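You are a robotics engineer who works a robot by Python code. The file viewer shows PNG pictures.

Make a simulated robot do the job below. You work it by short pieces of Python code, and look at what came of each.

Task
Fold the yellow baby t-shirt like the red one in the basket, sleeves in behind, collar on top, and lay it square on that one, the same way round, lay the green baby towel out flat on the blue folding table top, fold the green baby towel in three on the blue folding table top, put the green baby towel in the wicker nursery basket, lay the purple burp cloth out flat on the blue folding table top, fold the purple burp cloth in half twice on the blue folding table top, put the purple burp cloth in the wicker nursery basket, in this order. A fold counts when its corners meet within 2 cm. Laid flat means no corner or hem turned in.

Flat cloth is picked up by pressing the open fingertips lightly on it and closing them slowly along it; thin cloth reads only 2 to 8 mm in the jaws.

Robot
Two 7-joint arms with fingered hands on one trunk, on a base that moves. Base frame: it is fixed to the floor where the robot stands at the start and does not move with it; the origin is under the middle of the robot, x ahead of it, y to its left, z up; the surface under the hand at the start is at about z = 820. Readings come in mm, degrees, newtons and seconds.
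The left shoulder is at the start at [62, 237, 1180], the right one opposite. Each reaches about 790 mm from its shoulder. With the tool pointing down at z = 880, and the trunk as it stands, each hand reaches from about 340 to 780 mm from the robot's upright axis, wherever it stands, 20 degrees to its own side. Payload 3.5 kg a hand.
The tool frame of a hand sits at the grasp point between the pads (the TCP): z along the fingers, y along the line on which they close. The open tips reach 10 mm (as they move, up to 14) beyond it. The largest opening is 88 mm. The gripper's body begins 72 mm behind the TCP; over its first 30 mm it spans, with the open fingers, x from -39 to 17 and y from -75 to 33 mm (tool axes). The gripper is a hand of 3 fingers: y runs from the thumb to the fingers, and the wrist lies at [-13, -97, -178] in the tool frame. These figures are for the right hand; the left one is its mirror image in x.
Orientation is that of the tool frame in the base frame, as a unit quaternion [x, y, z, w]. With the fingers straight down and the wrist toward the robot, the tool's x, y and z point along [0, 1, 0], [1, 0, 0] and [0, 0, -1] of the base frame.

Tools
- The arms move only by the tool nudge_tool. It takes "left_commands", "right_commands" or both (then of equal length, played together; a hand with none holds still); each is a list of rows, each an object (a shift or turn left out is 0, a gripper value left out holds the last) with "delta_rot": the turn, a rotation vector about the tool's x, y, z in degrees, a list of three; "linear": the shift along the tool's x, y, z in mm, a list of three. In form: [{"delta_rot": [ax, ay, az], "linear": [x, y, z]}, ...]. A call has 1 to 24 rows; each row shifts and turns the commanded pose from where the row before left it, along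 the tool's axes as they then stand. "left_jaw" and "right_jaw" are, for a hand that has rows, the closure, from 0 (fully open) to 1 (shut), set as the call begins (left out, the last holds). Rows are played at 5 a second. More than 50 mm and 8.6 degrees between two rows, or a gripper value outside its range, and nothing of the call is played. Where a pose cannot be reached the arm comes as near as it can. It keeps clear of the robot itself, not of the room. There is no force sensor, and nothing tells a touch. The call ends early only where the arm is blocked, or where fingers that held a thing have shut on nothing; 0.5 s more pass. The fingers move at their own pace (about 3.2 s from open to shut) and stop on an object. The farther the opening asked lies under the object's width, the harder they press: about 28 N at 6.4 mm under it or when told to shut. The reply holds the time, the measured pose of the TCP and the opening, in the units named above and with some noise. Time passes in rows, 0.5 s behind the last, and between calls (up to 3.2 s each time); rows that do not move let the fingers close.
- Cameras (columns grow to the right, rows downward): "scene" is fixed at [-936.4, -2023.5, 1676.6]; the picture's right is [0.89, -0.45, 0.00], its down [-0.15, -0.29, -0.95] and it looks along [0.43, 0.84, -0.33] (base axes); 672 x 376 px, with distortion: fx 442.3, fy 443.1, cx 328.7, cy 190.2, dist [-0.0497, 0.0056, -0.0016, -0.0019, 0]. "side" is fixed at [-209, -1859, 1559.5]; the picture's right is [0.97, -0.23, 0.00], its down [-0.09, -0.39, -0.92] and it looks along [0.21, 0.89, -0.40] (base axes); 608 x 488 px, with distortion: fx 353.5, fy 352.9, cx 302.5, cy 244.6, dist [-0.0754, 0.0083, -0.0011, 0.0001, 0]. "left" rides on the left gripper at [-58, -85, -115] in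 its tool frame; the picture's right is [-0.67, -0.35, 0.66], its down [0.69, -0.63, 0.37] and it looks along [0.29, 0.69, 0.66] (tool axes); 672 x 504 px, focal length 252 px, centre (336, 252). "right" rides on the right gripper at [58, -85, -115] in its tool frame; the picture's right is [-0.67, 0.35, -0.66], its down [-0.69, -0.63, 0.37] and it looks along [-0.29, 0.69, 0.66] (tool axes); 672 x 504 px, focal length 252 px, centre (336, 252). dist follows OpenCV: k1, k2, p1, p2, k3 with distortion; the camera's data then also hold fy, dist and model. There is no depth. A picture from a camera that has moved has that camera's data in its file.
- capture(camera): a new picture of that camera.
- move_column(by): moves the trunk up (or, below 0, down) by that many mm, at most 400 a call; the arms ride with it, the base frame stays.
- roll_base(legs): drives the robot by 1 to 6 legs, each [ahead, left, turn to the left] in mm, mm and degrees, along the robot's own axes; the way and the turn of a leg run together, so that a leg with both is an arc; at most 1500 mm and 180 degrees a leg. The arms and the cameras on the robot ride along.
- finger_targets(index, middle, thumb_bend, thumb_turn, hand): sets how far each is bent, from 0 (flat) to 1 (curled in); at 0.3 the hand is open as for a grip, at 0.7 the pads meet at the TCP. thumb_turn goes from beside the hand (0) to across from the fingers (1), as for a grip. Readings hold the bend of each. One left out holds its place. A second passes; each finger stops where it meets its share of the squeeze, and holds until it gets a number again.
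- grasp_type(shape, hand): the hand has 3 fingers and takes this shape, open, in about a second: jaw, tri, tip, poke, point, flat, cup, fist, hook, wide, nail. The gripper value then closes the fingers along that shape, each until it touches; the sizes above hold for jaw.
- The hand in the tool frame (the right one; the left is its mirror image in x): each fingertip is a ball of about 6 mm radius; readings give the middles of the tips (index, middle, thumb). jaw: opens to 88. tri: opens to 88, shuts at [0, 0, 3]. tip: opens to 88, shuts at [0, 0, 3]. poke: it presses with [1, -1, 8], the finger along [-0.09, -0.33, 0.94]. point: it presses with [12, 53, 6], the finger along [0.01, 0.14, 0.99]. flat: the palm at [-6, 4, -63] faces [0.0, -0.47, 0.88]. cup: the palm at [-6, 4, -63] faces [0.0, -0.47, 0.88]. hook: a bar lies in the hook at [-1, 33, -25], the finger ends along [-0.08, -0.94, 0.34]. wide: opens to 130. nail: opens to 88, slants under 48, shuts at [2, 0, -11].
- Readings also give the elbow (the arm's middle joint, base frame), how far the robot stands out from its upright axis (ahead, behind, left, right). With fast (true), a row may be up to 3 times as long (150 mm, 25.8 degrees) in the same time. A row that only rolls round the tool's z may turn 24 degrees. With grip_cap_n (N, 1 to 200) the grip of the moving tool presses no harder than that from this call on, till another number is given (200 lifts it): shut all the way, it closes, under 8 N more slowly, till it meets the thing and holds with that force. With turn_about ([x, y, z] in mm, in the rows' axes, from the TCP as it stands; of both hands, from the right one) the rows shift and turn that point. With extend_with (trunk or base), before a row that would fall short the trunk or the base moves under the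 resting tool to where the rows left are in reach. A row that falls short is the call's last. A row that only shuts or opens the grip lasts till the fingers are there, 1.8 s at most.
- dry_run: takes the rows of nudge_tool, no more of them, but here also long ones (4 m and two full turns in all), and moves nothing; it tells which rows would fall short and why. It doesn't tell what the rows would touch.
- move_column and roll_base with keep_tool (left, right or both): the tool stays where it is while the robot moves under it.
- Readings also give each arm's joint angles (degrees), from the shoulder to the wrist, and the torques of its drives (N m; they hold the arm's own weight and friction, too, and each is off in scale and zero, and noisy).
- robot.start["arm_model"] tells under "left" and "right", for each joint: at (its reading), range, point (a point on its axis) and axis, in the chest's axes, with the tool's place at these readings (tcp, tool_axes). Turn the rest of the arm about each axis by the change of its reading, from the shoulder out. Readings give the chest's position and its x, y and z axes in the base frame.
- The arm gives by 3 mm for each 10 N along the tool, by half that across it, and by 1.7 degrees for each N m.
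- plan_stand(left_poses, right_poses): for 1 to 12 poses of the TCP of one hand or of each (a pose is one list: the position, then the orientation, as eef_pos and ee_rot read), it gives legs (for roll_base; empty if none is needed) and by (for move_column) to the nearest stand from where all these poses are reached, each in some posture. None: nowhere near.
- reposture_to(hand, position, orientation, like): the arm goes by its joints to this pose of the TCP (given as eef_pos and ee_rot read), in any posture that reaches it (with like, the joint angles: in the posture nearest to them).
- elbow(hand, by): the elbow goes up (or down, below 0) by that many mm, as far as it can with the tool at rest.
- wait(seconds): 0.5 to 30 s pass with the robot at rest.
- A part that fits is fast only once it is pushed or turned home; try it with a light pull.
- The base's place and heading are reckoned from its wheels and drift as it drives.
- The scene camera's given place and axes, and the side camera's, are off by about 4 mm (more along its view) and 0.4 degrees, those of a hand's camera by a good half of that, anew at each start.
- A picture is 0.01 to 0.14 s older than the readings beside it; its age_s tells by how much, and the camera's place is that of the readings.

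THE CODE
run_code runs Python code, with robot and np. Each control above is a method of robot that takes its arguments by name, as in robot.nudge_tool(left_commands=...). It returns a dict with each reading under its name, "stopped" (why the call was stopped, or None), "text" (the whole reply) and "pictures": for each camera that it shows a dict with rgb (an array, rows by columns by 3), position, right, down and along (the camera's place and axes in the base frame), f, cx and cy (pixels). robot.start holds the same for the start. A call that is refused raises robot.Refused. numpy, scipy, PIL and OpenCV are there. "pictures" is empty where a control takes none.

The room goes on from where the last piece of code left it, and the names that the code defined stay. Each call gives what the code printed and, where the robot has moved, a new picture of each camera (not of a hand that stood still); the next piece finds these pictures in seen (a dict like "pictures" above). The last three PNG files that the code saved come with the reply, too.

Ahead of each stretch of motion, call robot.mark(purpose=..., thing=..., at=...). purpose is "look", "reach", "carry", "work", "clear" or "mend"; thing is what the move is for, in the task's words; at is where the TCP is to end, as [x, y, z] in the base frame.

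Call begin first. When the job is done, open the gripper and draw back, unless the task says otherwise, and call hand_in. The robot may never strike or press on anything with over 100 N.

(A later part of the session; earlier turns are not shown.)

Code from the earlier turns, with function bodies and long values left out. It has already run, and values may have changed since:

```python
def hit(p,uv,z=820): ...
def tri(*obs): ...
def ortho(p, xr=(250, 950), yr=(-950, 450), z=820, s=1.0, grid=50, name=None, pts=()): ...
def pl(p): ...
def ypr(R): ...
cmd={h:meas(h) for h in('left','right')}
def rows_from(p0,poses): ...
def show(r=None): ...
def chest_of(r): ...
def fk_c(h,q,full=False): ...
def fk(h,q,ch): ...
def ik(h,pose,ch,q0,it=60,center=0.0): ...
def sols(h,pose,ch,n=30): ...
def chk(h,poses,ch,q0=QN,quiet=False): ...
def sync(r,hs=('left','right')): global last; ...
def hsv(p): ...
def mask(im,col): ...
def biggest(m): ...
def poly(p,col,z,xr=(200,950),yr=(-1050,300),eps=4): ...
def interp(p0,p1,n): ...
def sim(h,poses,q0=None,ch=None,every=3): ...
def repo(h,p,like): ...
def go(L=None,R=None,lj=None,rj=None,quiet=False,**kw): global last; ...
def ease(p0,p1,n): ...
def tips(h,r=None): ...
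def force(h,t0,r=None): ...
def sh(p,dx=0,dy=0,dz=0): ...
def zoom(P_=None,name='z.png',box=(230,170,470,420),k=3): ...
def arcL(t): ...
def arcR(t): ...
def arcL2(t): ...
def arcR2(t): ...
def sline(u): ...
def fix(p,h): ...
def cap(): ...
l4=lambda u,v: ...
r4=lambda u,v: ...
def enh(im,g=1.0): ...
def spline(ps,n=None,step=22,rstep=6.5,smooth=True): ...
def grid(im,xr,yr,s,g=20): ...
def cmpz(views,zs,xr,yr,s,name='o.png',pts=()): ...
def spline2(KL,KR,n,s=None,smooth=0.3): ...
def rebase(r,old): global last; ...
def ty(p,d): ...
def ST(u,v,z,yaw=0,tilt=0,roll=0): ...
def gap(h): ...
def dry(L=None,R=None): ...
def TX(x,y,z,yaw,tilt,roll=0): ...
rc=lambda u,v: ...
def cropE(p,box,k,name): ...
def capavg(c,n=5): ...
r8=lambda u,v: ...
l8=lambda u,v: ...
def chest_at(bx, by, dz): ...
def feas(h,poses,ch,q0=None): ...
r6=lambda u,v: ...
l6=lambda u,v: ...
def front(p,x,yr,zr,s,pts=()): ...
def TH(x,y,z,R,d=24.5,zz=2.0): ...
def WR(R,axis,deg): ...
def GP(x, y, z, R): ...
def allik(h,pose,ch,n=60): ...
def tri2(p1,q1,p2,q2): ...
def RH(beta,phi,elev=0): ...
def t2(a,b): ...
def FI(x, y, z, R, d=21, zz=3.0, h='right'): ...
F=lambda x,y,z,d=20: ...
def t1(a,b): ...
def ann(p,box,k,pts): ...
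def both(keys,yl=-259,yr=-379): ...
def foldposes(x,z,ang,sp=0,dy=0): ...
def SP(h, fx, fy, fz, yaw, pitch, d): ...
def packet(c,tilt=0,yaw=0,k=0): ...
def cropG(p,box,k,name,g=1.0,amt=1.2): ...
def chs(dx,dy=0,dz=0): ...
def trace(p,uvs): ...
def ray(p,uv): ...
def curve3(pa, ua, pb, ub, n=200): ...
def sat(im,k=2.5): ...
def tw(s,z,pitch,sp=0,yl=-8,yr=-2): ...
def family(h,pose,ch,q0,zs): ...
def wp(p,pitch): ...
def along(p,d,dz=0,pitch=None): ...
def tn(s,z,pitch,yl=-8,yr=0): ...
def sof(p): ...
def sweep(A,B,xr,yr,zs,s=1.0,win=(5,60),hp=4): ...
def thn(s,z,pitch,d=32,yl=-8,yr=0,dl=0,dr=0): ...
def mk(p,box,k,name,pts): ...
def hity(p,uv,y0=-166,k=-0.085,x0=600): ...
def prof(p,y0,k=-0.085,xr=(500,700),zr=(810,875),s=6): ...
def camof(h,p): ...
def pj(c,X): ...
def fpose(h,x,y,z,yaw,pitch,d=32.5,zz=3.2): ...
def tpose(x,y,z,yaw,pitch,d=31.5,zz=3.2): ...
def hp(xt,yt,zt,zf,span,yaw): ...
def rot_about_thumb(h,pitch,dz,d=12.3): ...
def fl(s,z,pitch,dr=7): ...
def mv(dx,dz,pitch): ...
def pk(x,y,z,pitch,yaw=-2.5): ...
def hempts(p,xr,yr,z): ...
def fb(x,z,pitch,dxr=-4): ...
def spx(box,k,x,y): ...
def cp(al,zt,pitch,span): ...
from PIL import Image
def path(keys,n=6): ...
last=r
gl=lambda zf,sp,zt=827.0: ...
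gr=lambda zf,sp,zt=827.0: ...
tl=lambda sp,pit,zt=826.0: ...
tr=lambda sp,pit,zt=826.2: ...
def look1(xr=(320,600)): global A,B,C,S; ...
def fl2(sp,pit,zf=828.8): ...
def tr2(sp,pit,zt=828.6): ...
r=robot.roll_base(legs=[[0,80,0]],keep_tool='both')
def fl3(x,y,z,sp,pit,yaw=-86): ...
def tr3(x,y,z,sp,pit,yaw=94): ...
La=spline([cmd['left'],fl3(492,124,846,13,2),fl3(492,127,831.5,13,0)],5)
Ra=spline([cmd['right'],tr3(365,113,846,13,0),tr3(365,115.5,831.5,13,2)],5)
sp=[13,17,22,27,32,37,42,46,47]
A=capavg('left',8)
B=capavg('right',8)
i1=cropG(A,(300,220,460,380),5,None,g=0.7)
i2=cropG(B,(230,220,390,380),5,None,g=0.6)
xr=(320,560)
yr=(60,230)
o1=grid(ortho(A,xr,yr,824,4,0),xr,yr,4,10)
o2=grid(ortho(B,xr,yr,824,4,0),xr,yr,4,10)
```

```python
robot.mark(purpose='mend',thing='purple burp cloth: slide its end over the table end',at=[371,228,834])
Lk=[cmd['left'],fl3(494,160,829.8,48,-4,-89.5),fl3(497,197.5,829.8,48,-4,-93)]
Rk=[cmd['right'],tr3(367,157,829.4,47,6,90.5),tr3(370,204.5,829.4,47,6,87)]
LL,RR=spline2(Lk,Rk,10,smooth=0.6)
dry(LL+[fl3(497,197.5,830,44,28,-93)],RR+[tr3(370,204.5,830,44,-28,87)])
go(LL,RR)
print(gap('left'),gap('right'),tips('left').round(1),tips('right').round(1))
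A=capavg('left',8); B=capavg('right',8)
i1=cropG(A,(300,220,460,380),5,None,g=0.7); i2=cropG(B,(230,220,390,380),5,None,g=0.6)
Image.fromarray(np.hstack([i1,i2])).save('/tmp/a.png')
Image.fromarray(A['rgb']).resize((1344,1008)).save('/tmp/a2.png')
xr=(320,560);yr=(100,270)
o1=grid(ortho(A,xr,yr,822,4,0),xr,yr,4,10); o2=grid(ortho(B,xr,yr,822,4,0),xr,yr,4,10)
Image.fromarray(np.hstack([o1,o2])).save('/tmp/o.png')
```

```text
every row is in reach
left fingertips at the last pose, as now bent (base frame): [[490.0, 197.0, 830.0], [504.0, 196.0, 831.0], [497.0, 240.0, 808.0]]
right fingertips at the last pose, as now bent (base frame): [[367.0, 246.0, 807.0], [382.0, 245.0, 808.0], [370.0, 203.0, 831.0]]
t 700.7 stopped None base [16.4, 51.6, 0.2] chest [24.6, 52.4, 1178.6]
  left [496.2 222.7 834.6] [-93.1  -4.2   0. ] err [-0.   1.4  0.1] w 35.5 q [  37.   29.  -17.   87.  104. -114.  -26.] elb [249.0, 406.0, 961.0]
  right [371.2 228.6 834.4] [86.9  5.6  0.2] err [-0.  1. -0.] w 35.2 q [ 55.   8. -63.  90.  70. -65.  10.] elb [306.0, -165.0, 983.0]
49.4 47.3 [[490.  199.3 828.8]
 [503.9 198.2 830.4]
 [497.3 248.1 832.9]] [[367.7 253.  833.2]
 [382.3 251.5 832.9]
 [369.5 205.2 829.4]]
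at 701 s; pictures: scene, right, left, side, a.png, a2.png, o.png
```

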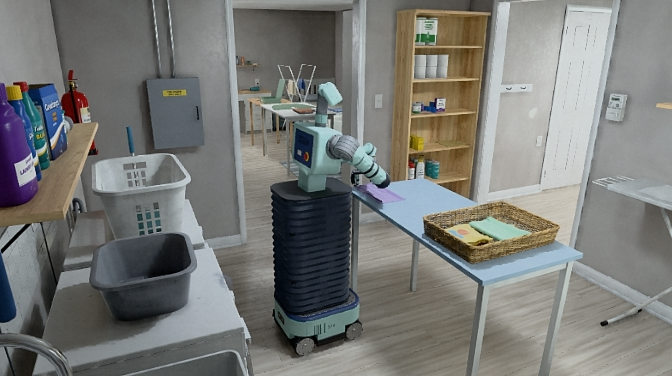

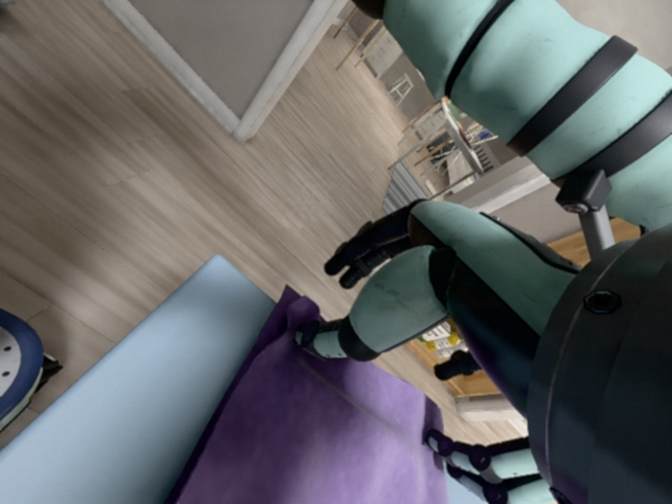

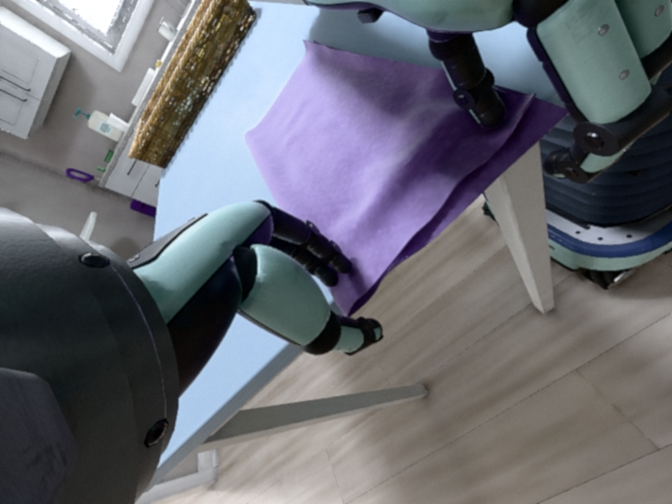

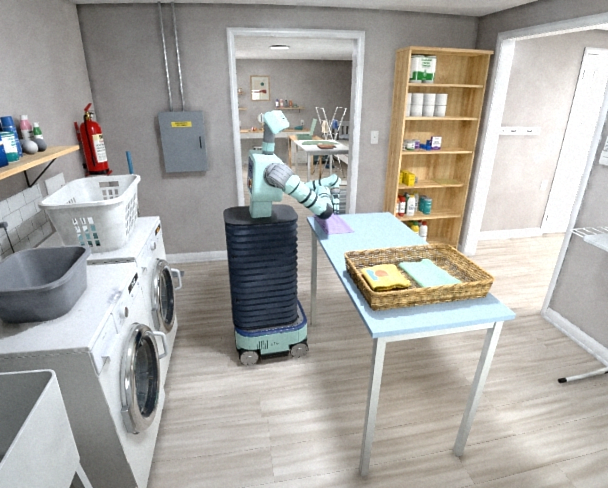

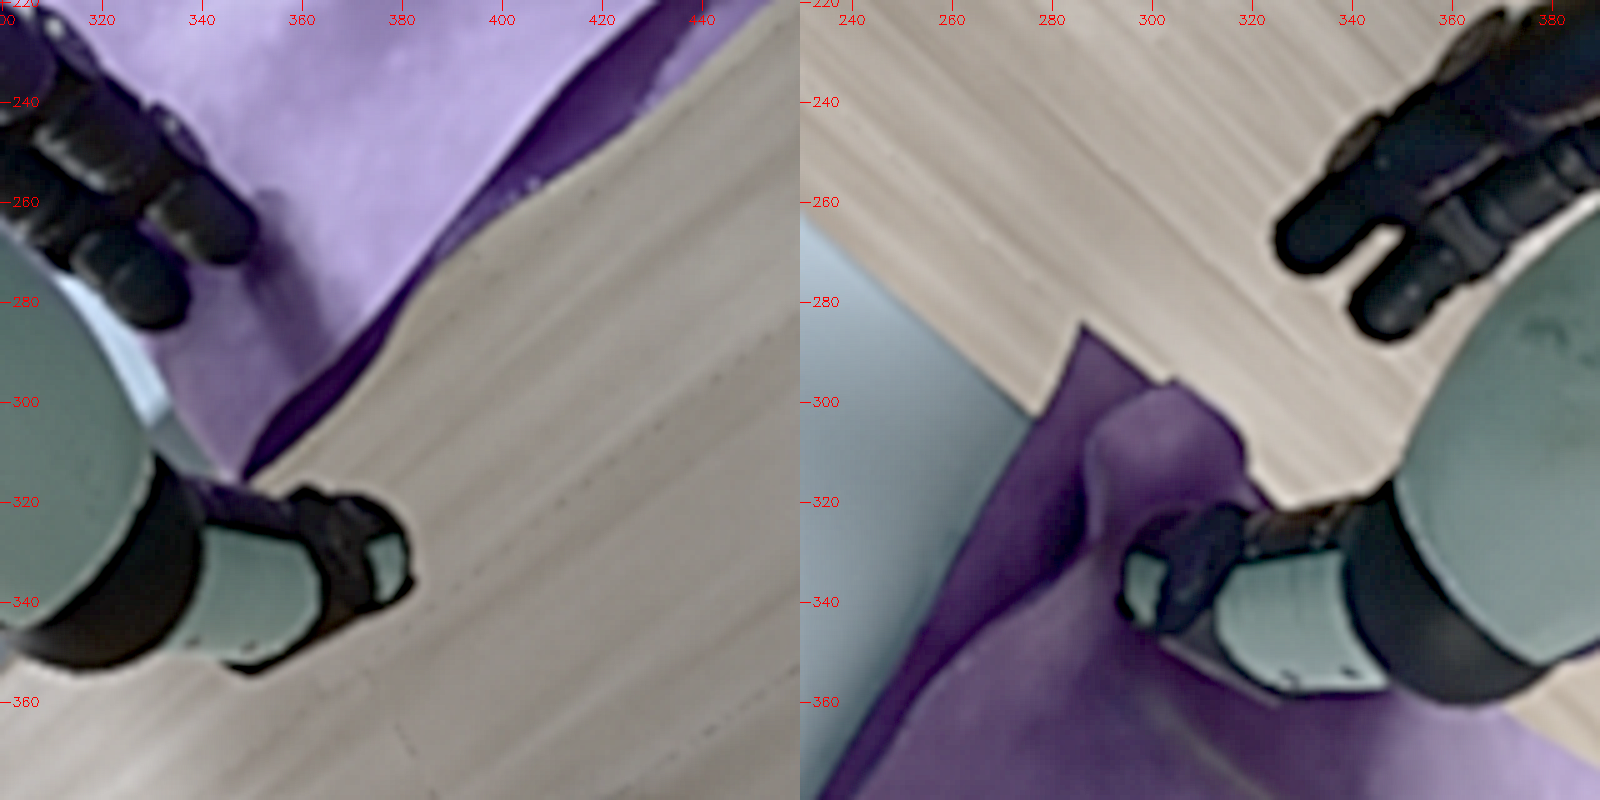

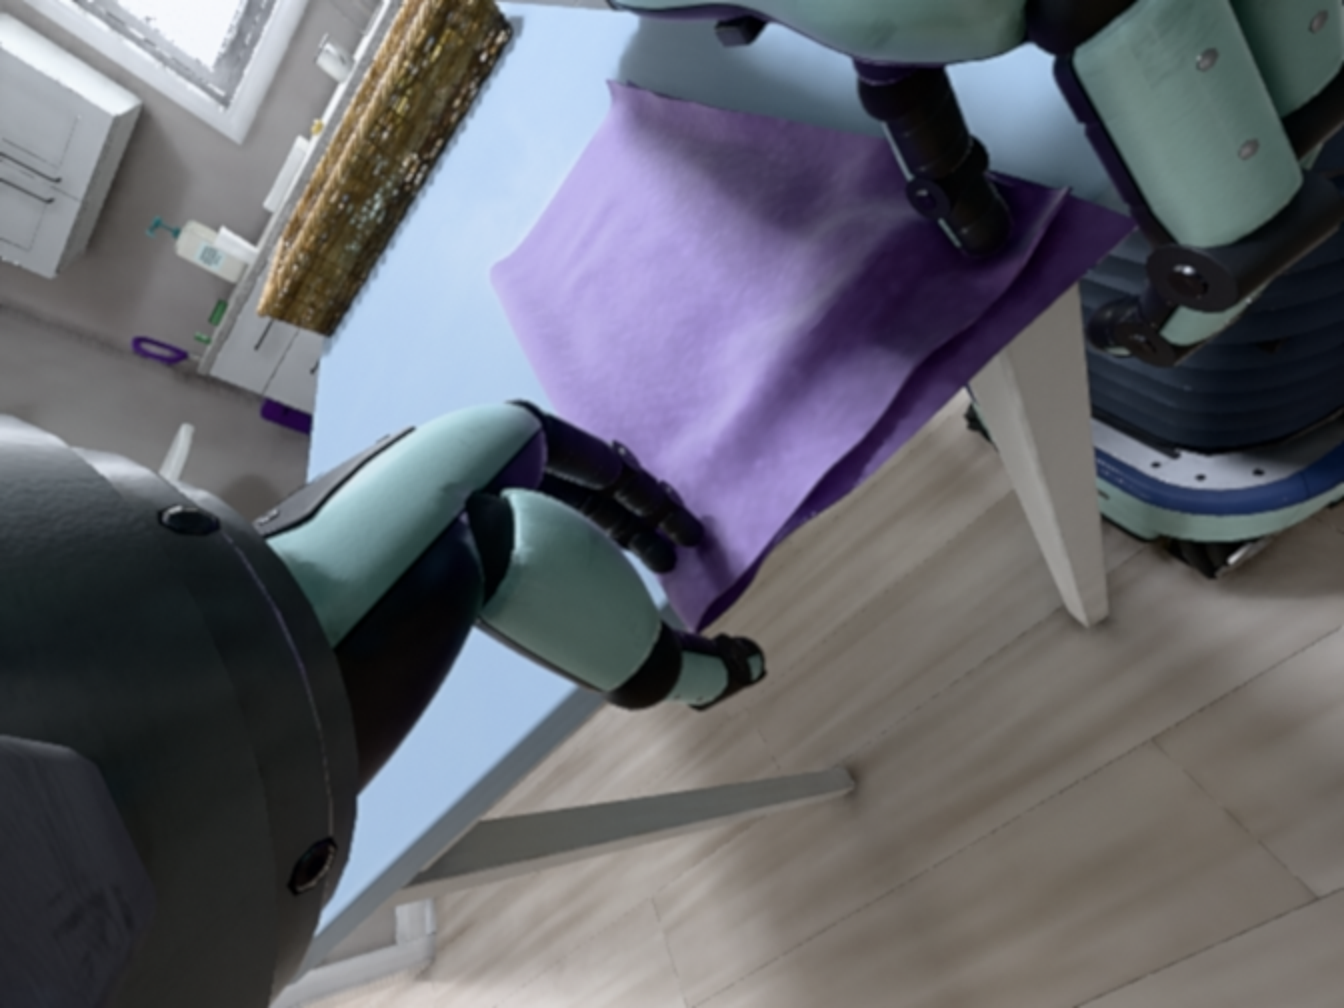

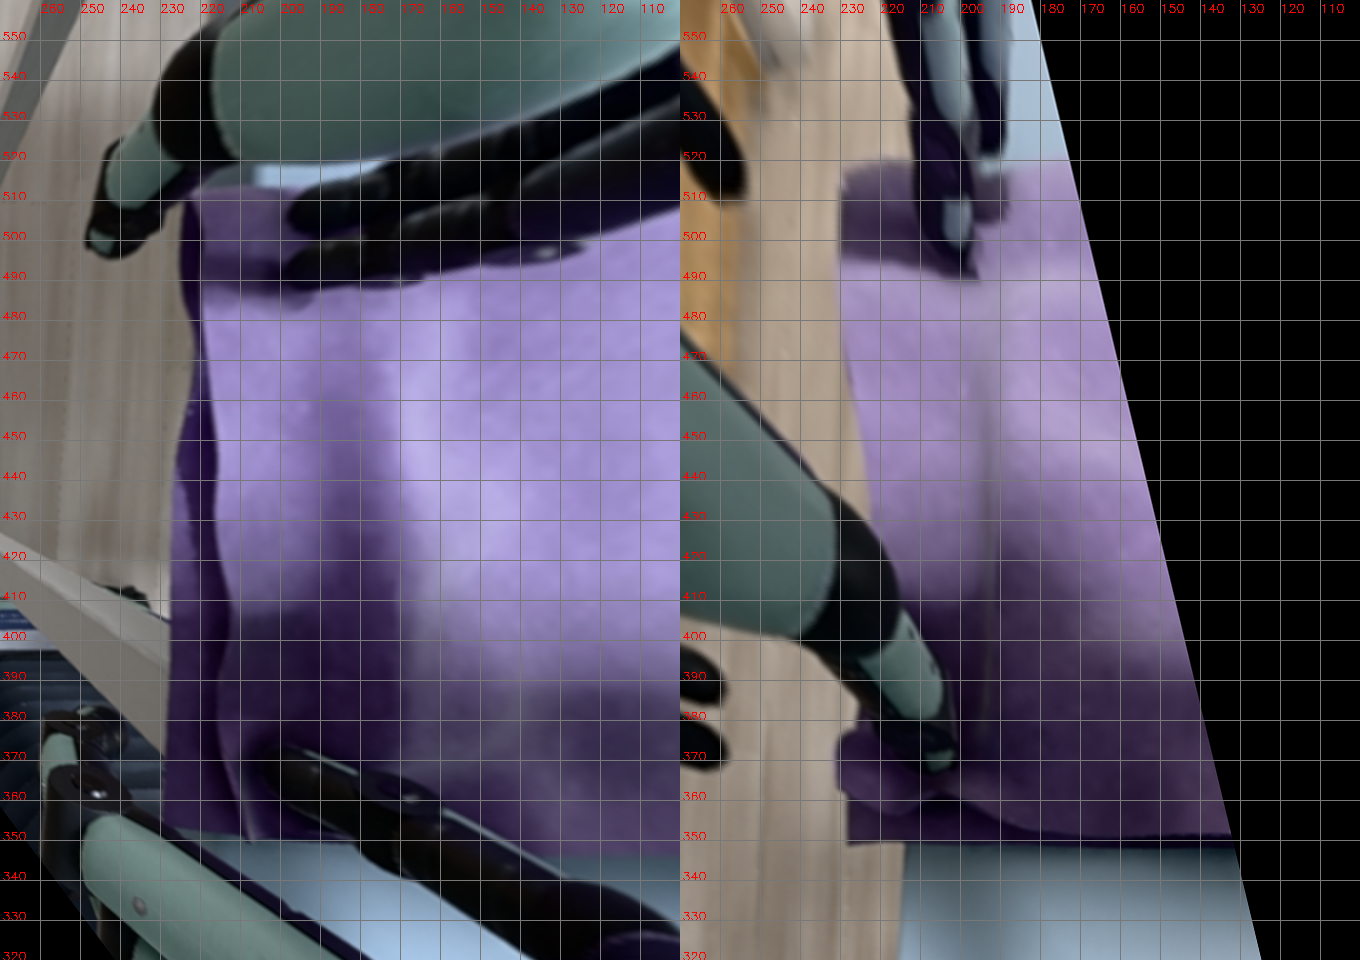

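```python
robot.mark(purpose='reach',thing='purple burp cloth: both layers at its left end',at=[371,215,827])
n=7; tt=np.arange(1,n+1)/n; tt=0.6*tt+0.4*tt*tt*(3-2*tt)
LL=[fl3(497,197.3+3.5*t,830.0,49,-4+41*t,-93) for t in tt]
RR=[tr3(370,204.5+3*t,829.6,47,6-44*t,87) for t in tt]
dry(LL,RR); sim('left',LL,every=7); sim('right',RR,every=7)
go(LL,RR)
print(gap('left'),gap('right'),tips('left').round(1),tips('right').round(1))
A=capavg('left',8); B=capavg('right',8)
i1=cropG(A,(300,220,460,380),5,None,g=0.7); i2=cropG(B,(230,220,390,380),5,None,g=0.6)
Image.fromarray(np.hstack([i1,i2])).save('/tmp/a.png')
Image.fromarray(A['rgb']).resize((1344,1008)).save('/tmp/a2.png')
```

```text
every row is in reach
left fingertips at the last pose, as now bent (base frame): [[490.0, 202.0, 829.0], [504.0, 202.0, 830.0], [497.0, 241.0, 800.0]]
right fingertips at the last pose, as now bent (base frame): [[367.0, 245.0, 799.0], [382.0, 245.0, 800.0], [370.0, 208.0, 830.0]]
   left [496.1 222.2 817.7] [-93.  37.   0.] q [  33.   22.   -0.   60.  133. -115.  -55.] e 0 a 0 elb [234. 388. 940.]
   right [371.1 227.6 817.2] [ 87. -38.   0.] q [  77.  -17.  -72.   47.   93. -100.   22.] e 0 a 0 elb [ 301.  -10. 1068.]
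t 702.7 stopped None base [16.4, 51.6, 0.2] chest [25.2, 53.0, 1177.9]
  left [497.2 223.  817.2] [-93.3  37.1   0.1] err [ 1.1  0.8 -0.5] w 35.5 q [  33.   22.    0.   61.  134. -116.  -55.] elb [233.0, 386.0, 939.0]
  right [371.4 228.8 817.9] [ 86.9 -36.3   0.1] err [0.3 1.2 0.7] w 35.2 q [ 83. -14. -80.  51. 101. -92.  22.] elb [315.0, -18.0, 1087.0]
49.4 47.3 [[491.1 201.7 828.5]
 [505.  201.7 830. ]
 [497.9 240.9 799.1]] [[367.5 246.2 800.9]
 [382.2 244.7 801.1]
 [369.9 208.1 829.8]]
at 703 s; pictures: scene, right, left, side, a.png, a2.png
```

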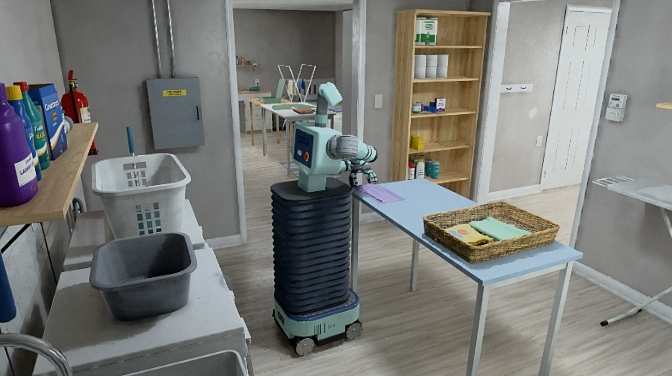

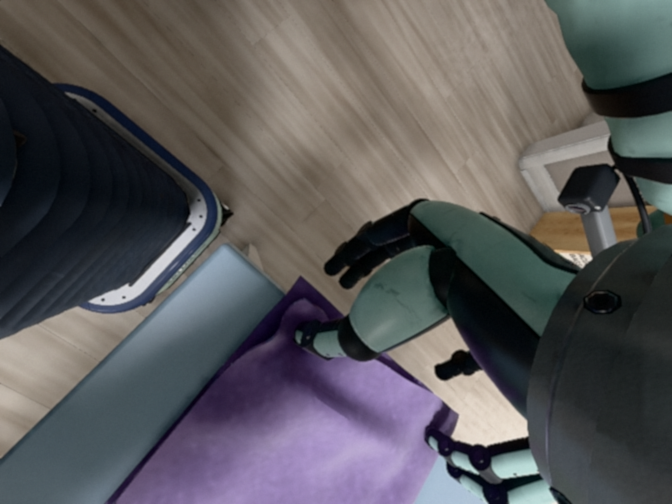

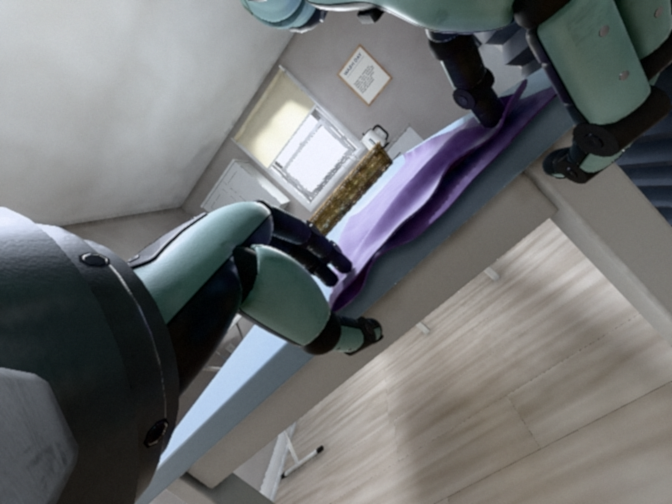

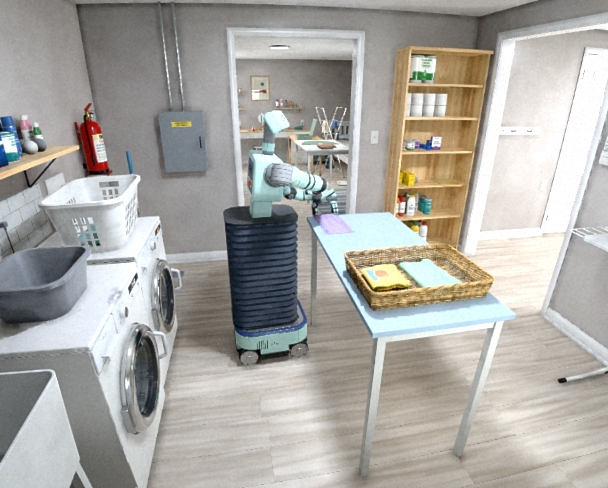

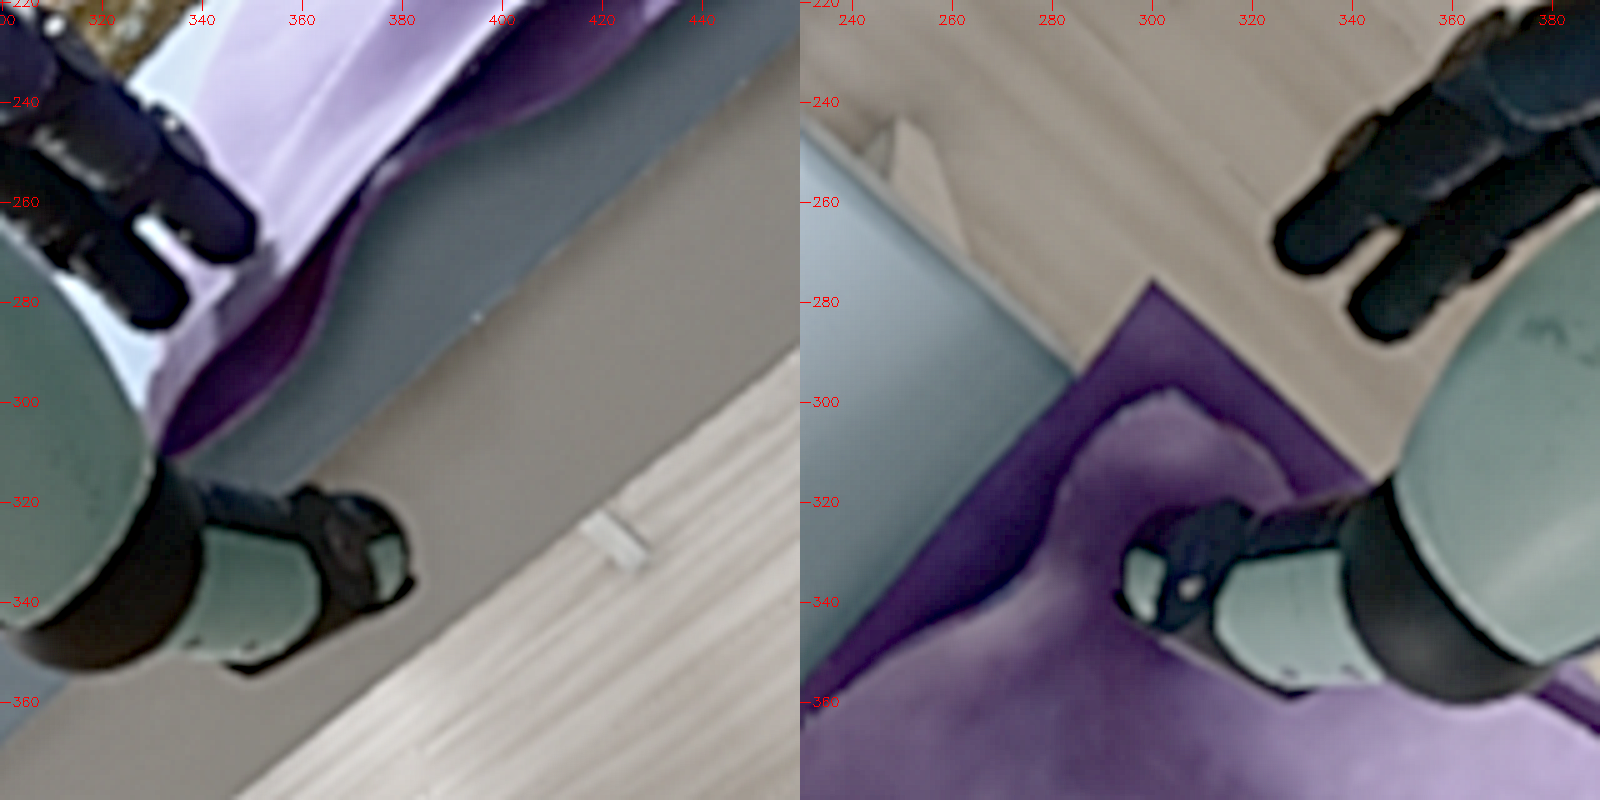

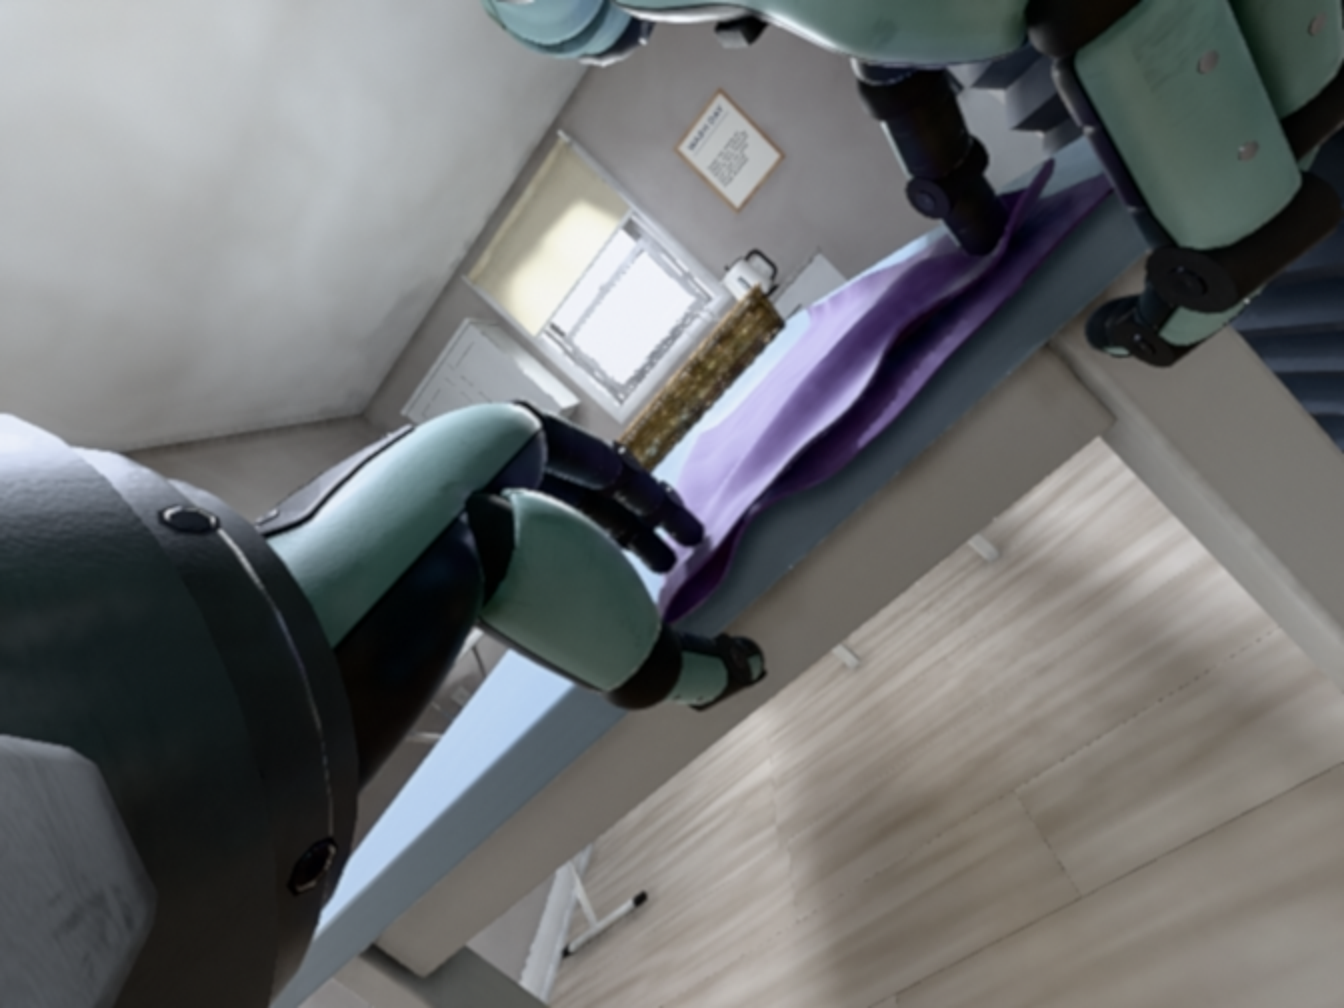

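```python
def hity(p,uv,y):
    a=hit(p,uv,800.); c=np.array(p['position']); d=a-c
    # ray direction from pixel
    dd=np.array(p['along'])+(uv[0]-p['cx'])/p['f']*np.array(p['right'])+(uv[1]-p['cy'])/p['f']*np.array(p['down'])
    return c+dd*(y-c[1])/dd[1]
for uv in [(332,311),(345,303),(357,294),(364,283),(369,266),(410,241)]: print(uv,hity(A,uv,224).round(1))
cropG(A,(440,60,590,210),7,'/tmp/a.png',g=0.55)
for uv in [(556,92),(535,113),(510,140),(480,176)]: print(uv,hity(A,uv,227).round(1))
print('corner lower B',hit(B,(300,275),819),'top',hit(B,(303,297),835), tri((A,(526,79)),(B,(303,297))))
print('table edge',hit(B,(284,294),820.5),hit(B,(231,245),820.5))
```

```text
(332, 311) [512.  224.  819.1]
(345, 303) [502.5 224.  817. ]
(357, 294) [493.2 224.  815.9]
(364, 283) [485.2 224.  817.8]
(369, 266) [475.7 224.  823. ]
(410, 241) [449.7 224.  816.9]
(556, 92) [356.9 227.  820.7]
(535, 113) [368.2 227.  820.5]
(510, 140) [383.  227.  819.5]
(480, 176) [403.1 227.  816.9]
corner lower B [349.4 230.3 819. ] top [354.  222.8 835. ] (array([356.4, 221.5, 833.1]), [2.0, 2.0])
table edge [349.  216.6 820.5] [310.7 219.7 820.5]
at 703 s; pictures: a.png
```

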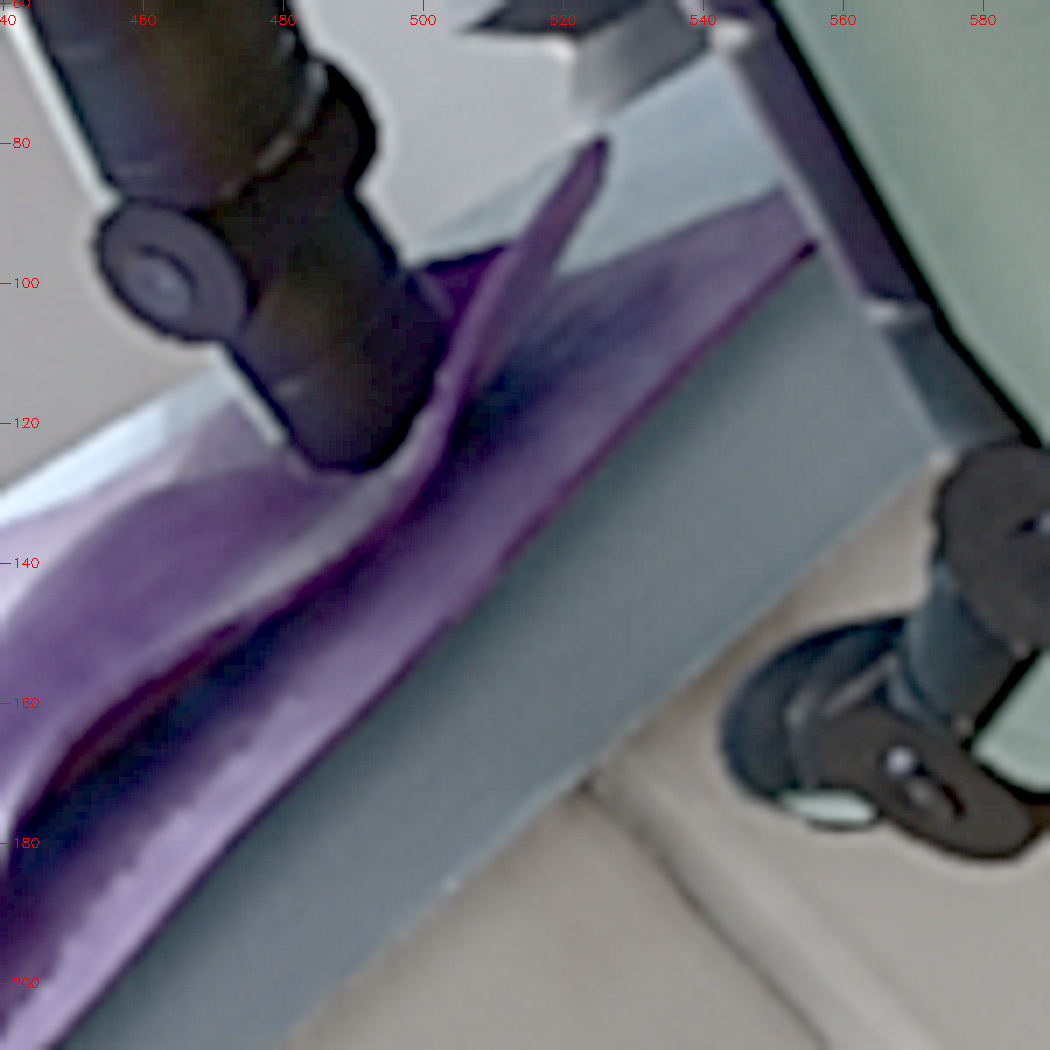

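```python
sp=[47,42,36.5,31,26,21,17,14,13,13]
pl=[41,44,45,45,43,37,30,24,21,20]; pr=[-40,-41,-41,-41,-39,-34,-28,-22,-19,-18]
dz=[0,0,0,0,0,0,0.3,0.8,1.3,1.8]
LL=[fl3(497,201,830.0+d,s,p,-93) for s,p,d in zip(sp,pl,dz)]
RR=[tr3(370,207.3,829.6+d,s,p,87) for s,p,d in zip(sp,pr,dz)]
go(LL,RR,lj=1,rj=1,grip_cap_n=14)
print(gap('left'),gap('right'),tips('left').round(1),tips('right').round(1))
robot.mark(purpose='work',thing='purple burp cloth: second fold, left end to right end',at=[365,-75,840])
L2=wp(sh(cmd['left'],dx=-0.6,dy=-12,dz=36),14);R2=wp(sh(cmd['right'],dx=-0.6,dy=-12,dz=36),-12)
go(interp(cmd['left'],L2,4),interp(cmd['right'],R2,4))
print(gap('left'),gap('right'),last['left_fingertips'],last['right_fingertips'])
A=capavg('left',8); B=capavg('right',8)
i1=cropG(A,(300,220,460,380),5,None,g=0.7); i2=cropG(B,(230,220,390,380),5,None,g=0.6)
Image.fromarray(np.hstack([i1,i2])).save('/tmp/a.png')
Image.fromarray(A['rgb']).resize((1344,1008)).save('/tmp/a2.png')
Image.fromarray(B['rgb']).resize((1344,1008)).save('/tmp/b2.png')
```

```text
t 705.2 stopped None base [16.4, 51.6, 0.2] chest [24.6, 52.6, 1178.2]
  left [495.3 210.2 833. ] [-93.1  20.1  -0.1] err [-0.1  2.   0.6] w 0.0 q [  32.   25.   -7.   78.  119. -110.  -42.] elb [230.0, 397.0, 942.0]
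  right [370.8 217.3 831.4] [ 87.1 -13.8   0.1] err [ 0.4  3.  -0.5] w 0.0 q [ 80.   6. -83.  81.  88. -67.  24.] elb [361.0, -117.0, 1088.0]
11.1 13.9 [[489.3 208.  830.7]
 [503.2 206.3 830.7]
 [496.5 217.6 827.2]] [[363.5 218.4 828.1]
 [380.3 218.4 827.8]
 [370.2 205.  831.5]]
t 706.5 stopped None base [16.4, 51.6, 0.2] chest [25.2, 52.1, 1178.0]
  left [494.8 197.1 868.3] [-93.   13.9   0. ] err [ 0.   0.9 -0.1] w 0.0 q [  35.   27.  -10.   86.  116. -110.  -31.] elb [241.0, 402.0, 952.0]
  right [370.5 202.  866.1] [87. -8.  0.] err [ 0.7 -0.3 -1.8] w 0.0 q [ 80.  14. -80.  92.  86. -64.  26.] elb [371.0, -155.0, 1098.0]
10.2 9.2 [[-5.9, 1.6, 3.0], [8.7, 0.9, 3.5], [0.8, -9.0, 2.9]] [[5.8, -1.4, 1.9], [-9.3, 0.0, 3.3], [-2.0, -9.9, 2.6]]
at 706 s; pictures: scene, right, left, side, a.png, a2.png, b2.png
```

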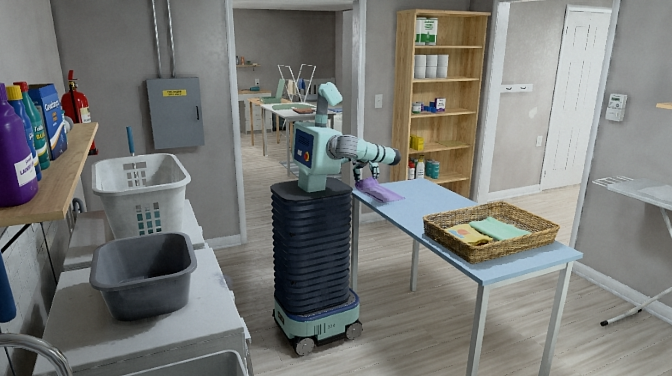

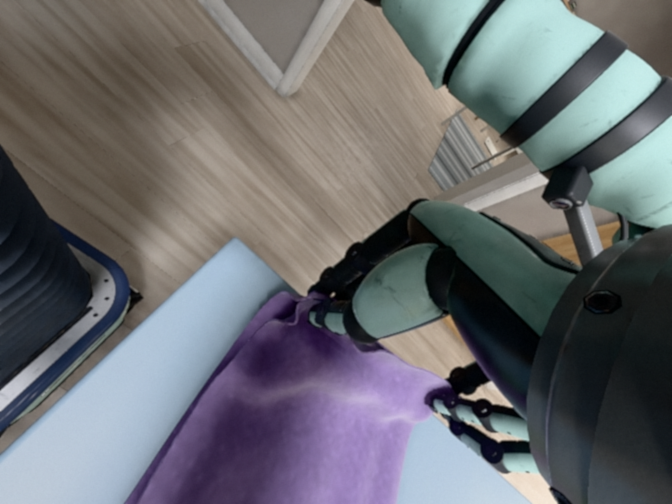

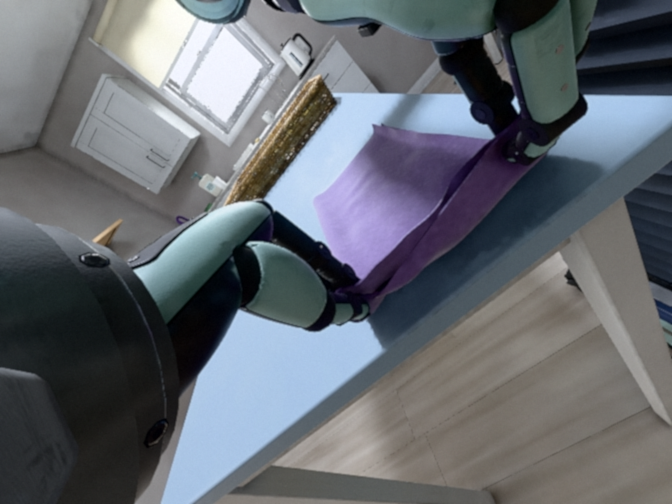

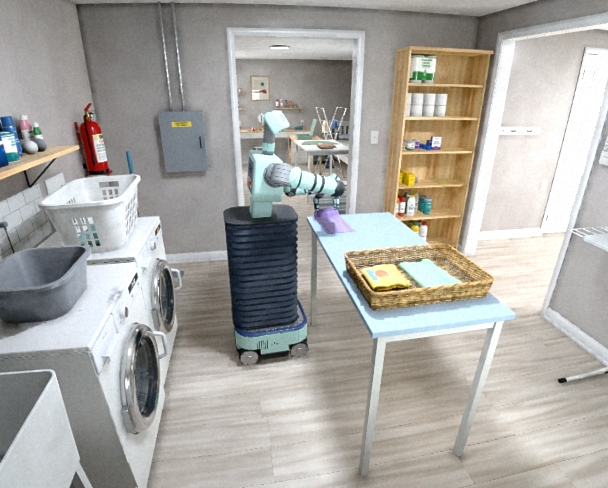

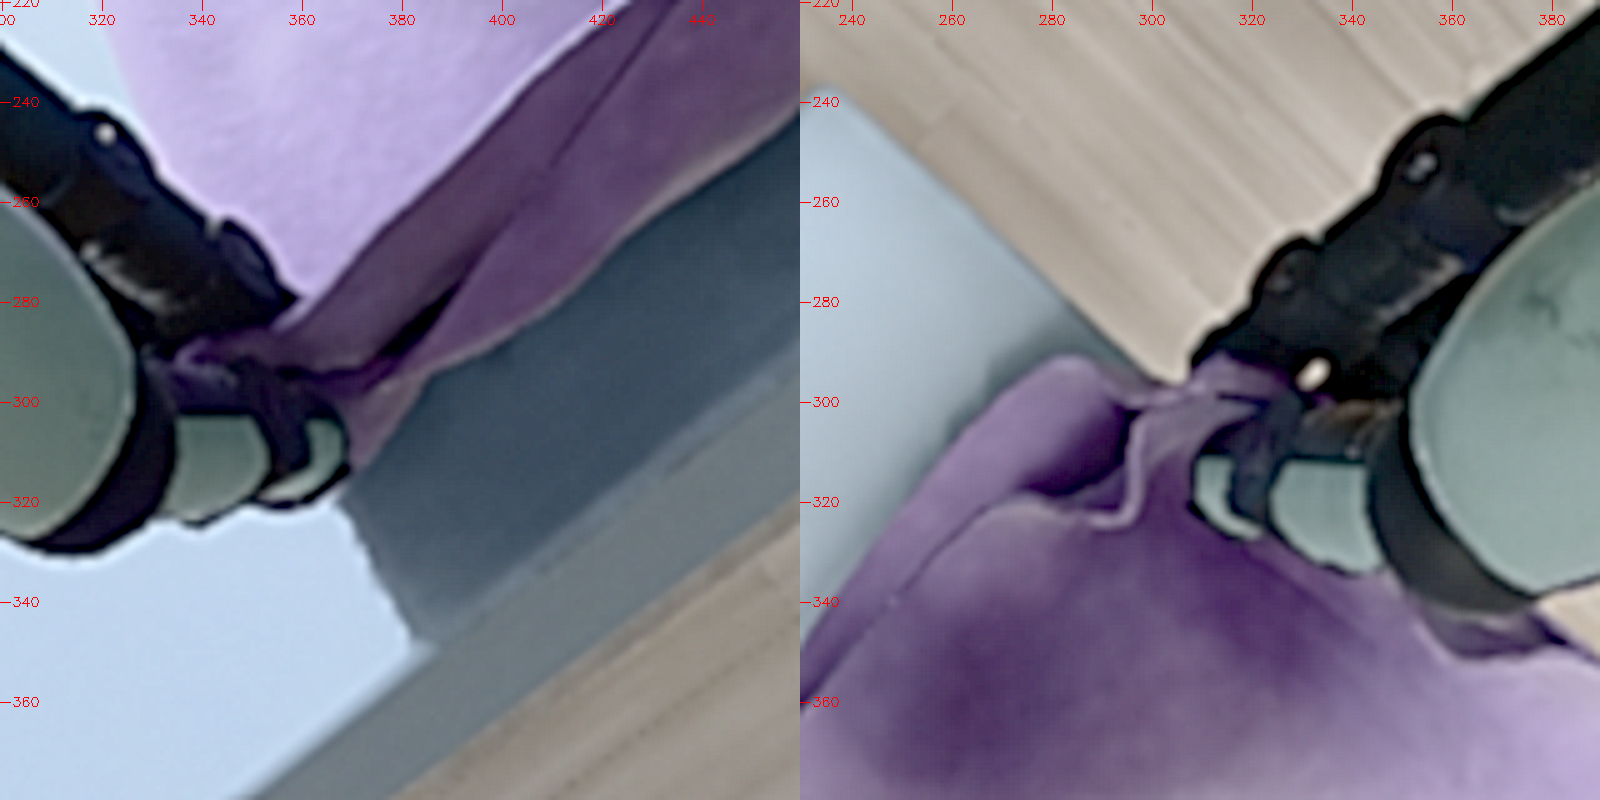

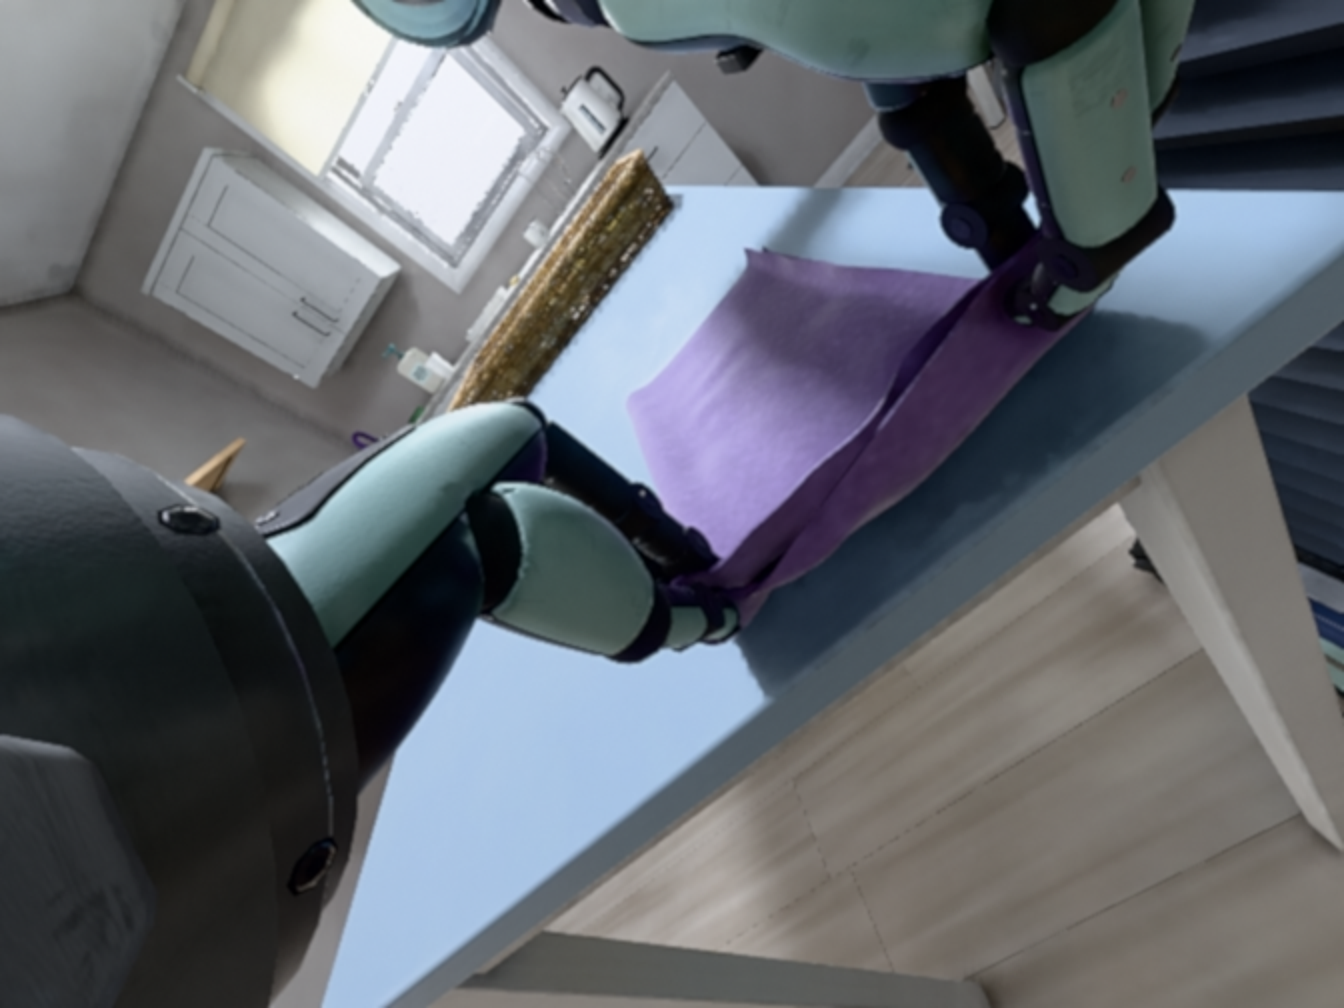

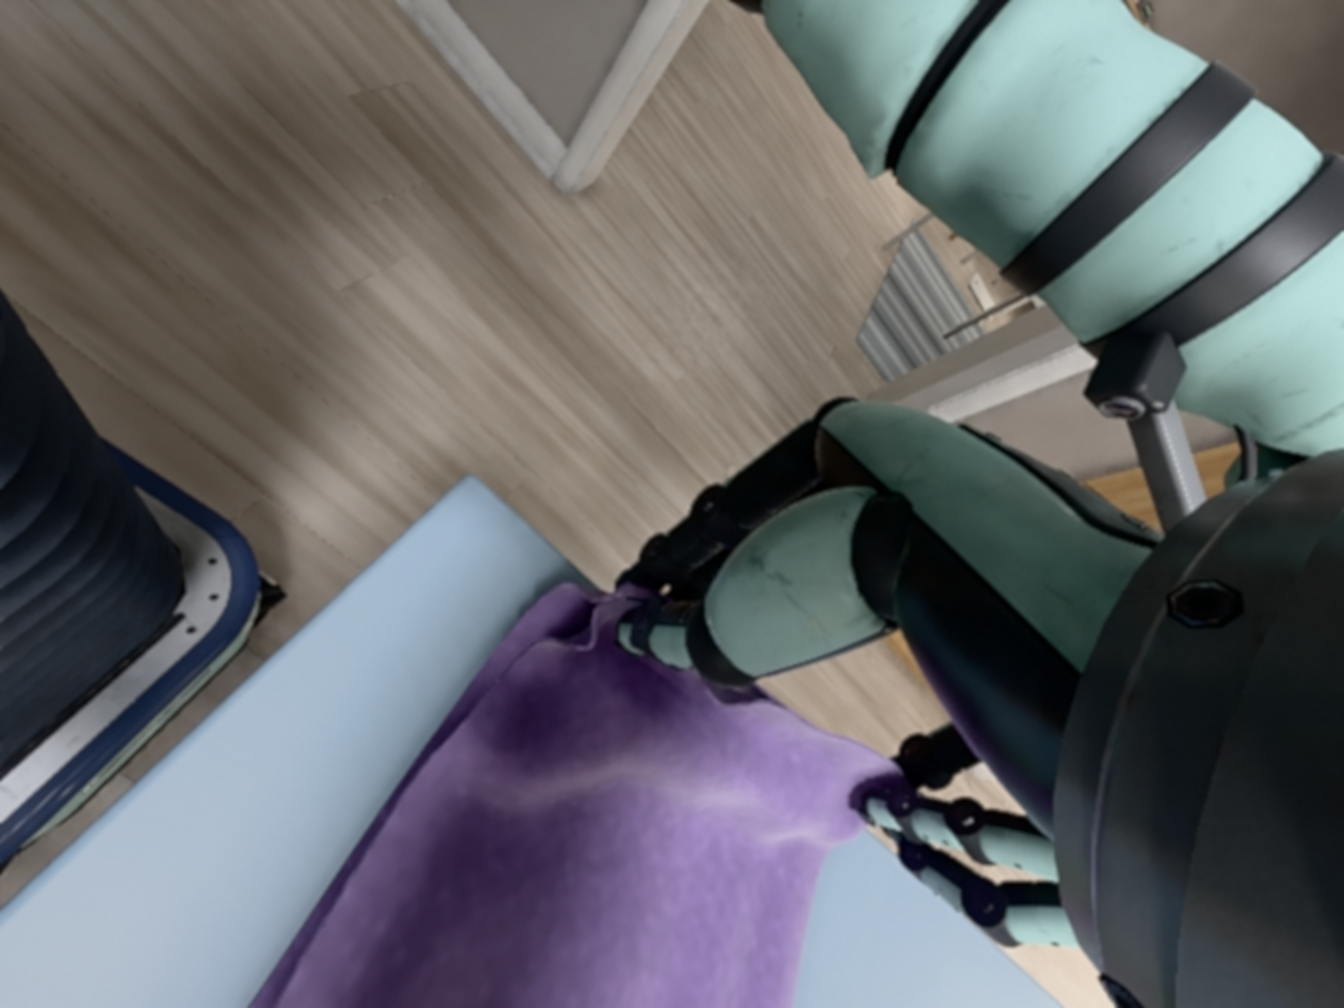

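```python
cropG(A,(295,105,425,235),8,'/tmp/a.png',g=0.8)
print(hit(A,(374,124.5),831),hit(A,(382.5,123.5),822),hit(A,(313.5,201),827))
C=capavg('scene',14); S=capavg('side',14)
i1=cropG(C,(345,170,415,215),12,None); i2=cropG(S,(305,200,375,245),12,None)
Image.fromarray(np.hstack([i1,i2])).save('/tmp/c.png')
xr=(300,560);yr=(-140,240)
o1=grid(ortho(A,xr,yr,824,2.2,0),xr,yr,2.2,20); o2=grid(ortho(B,xr,yr,824,2.2,0),xr,yr,2.2,20)
Image.fromarray(np.hstack([o1,o2])).save('/tmp/o.png')
```

```text
[ 358.6 -109.5  831. ] [ 348.6 -107.9  822. ] [ 513.  -108.3  827. ]
at 706 s; pictures: a.png, c.png, o.png
```

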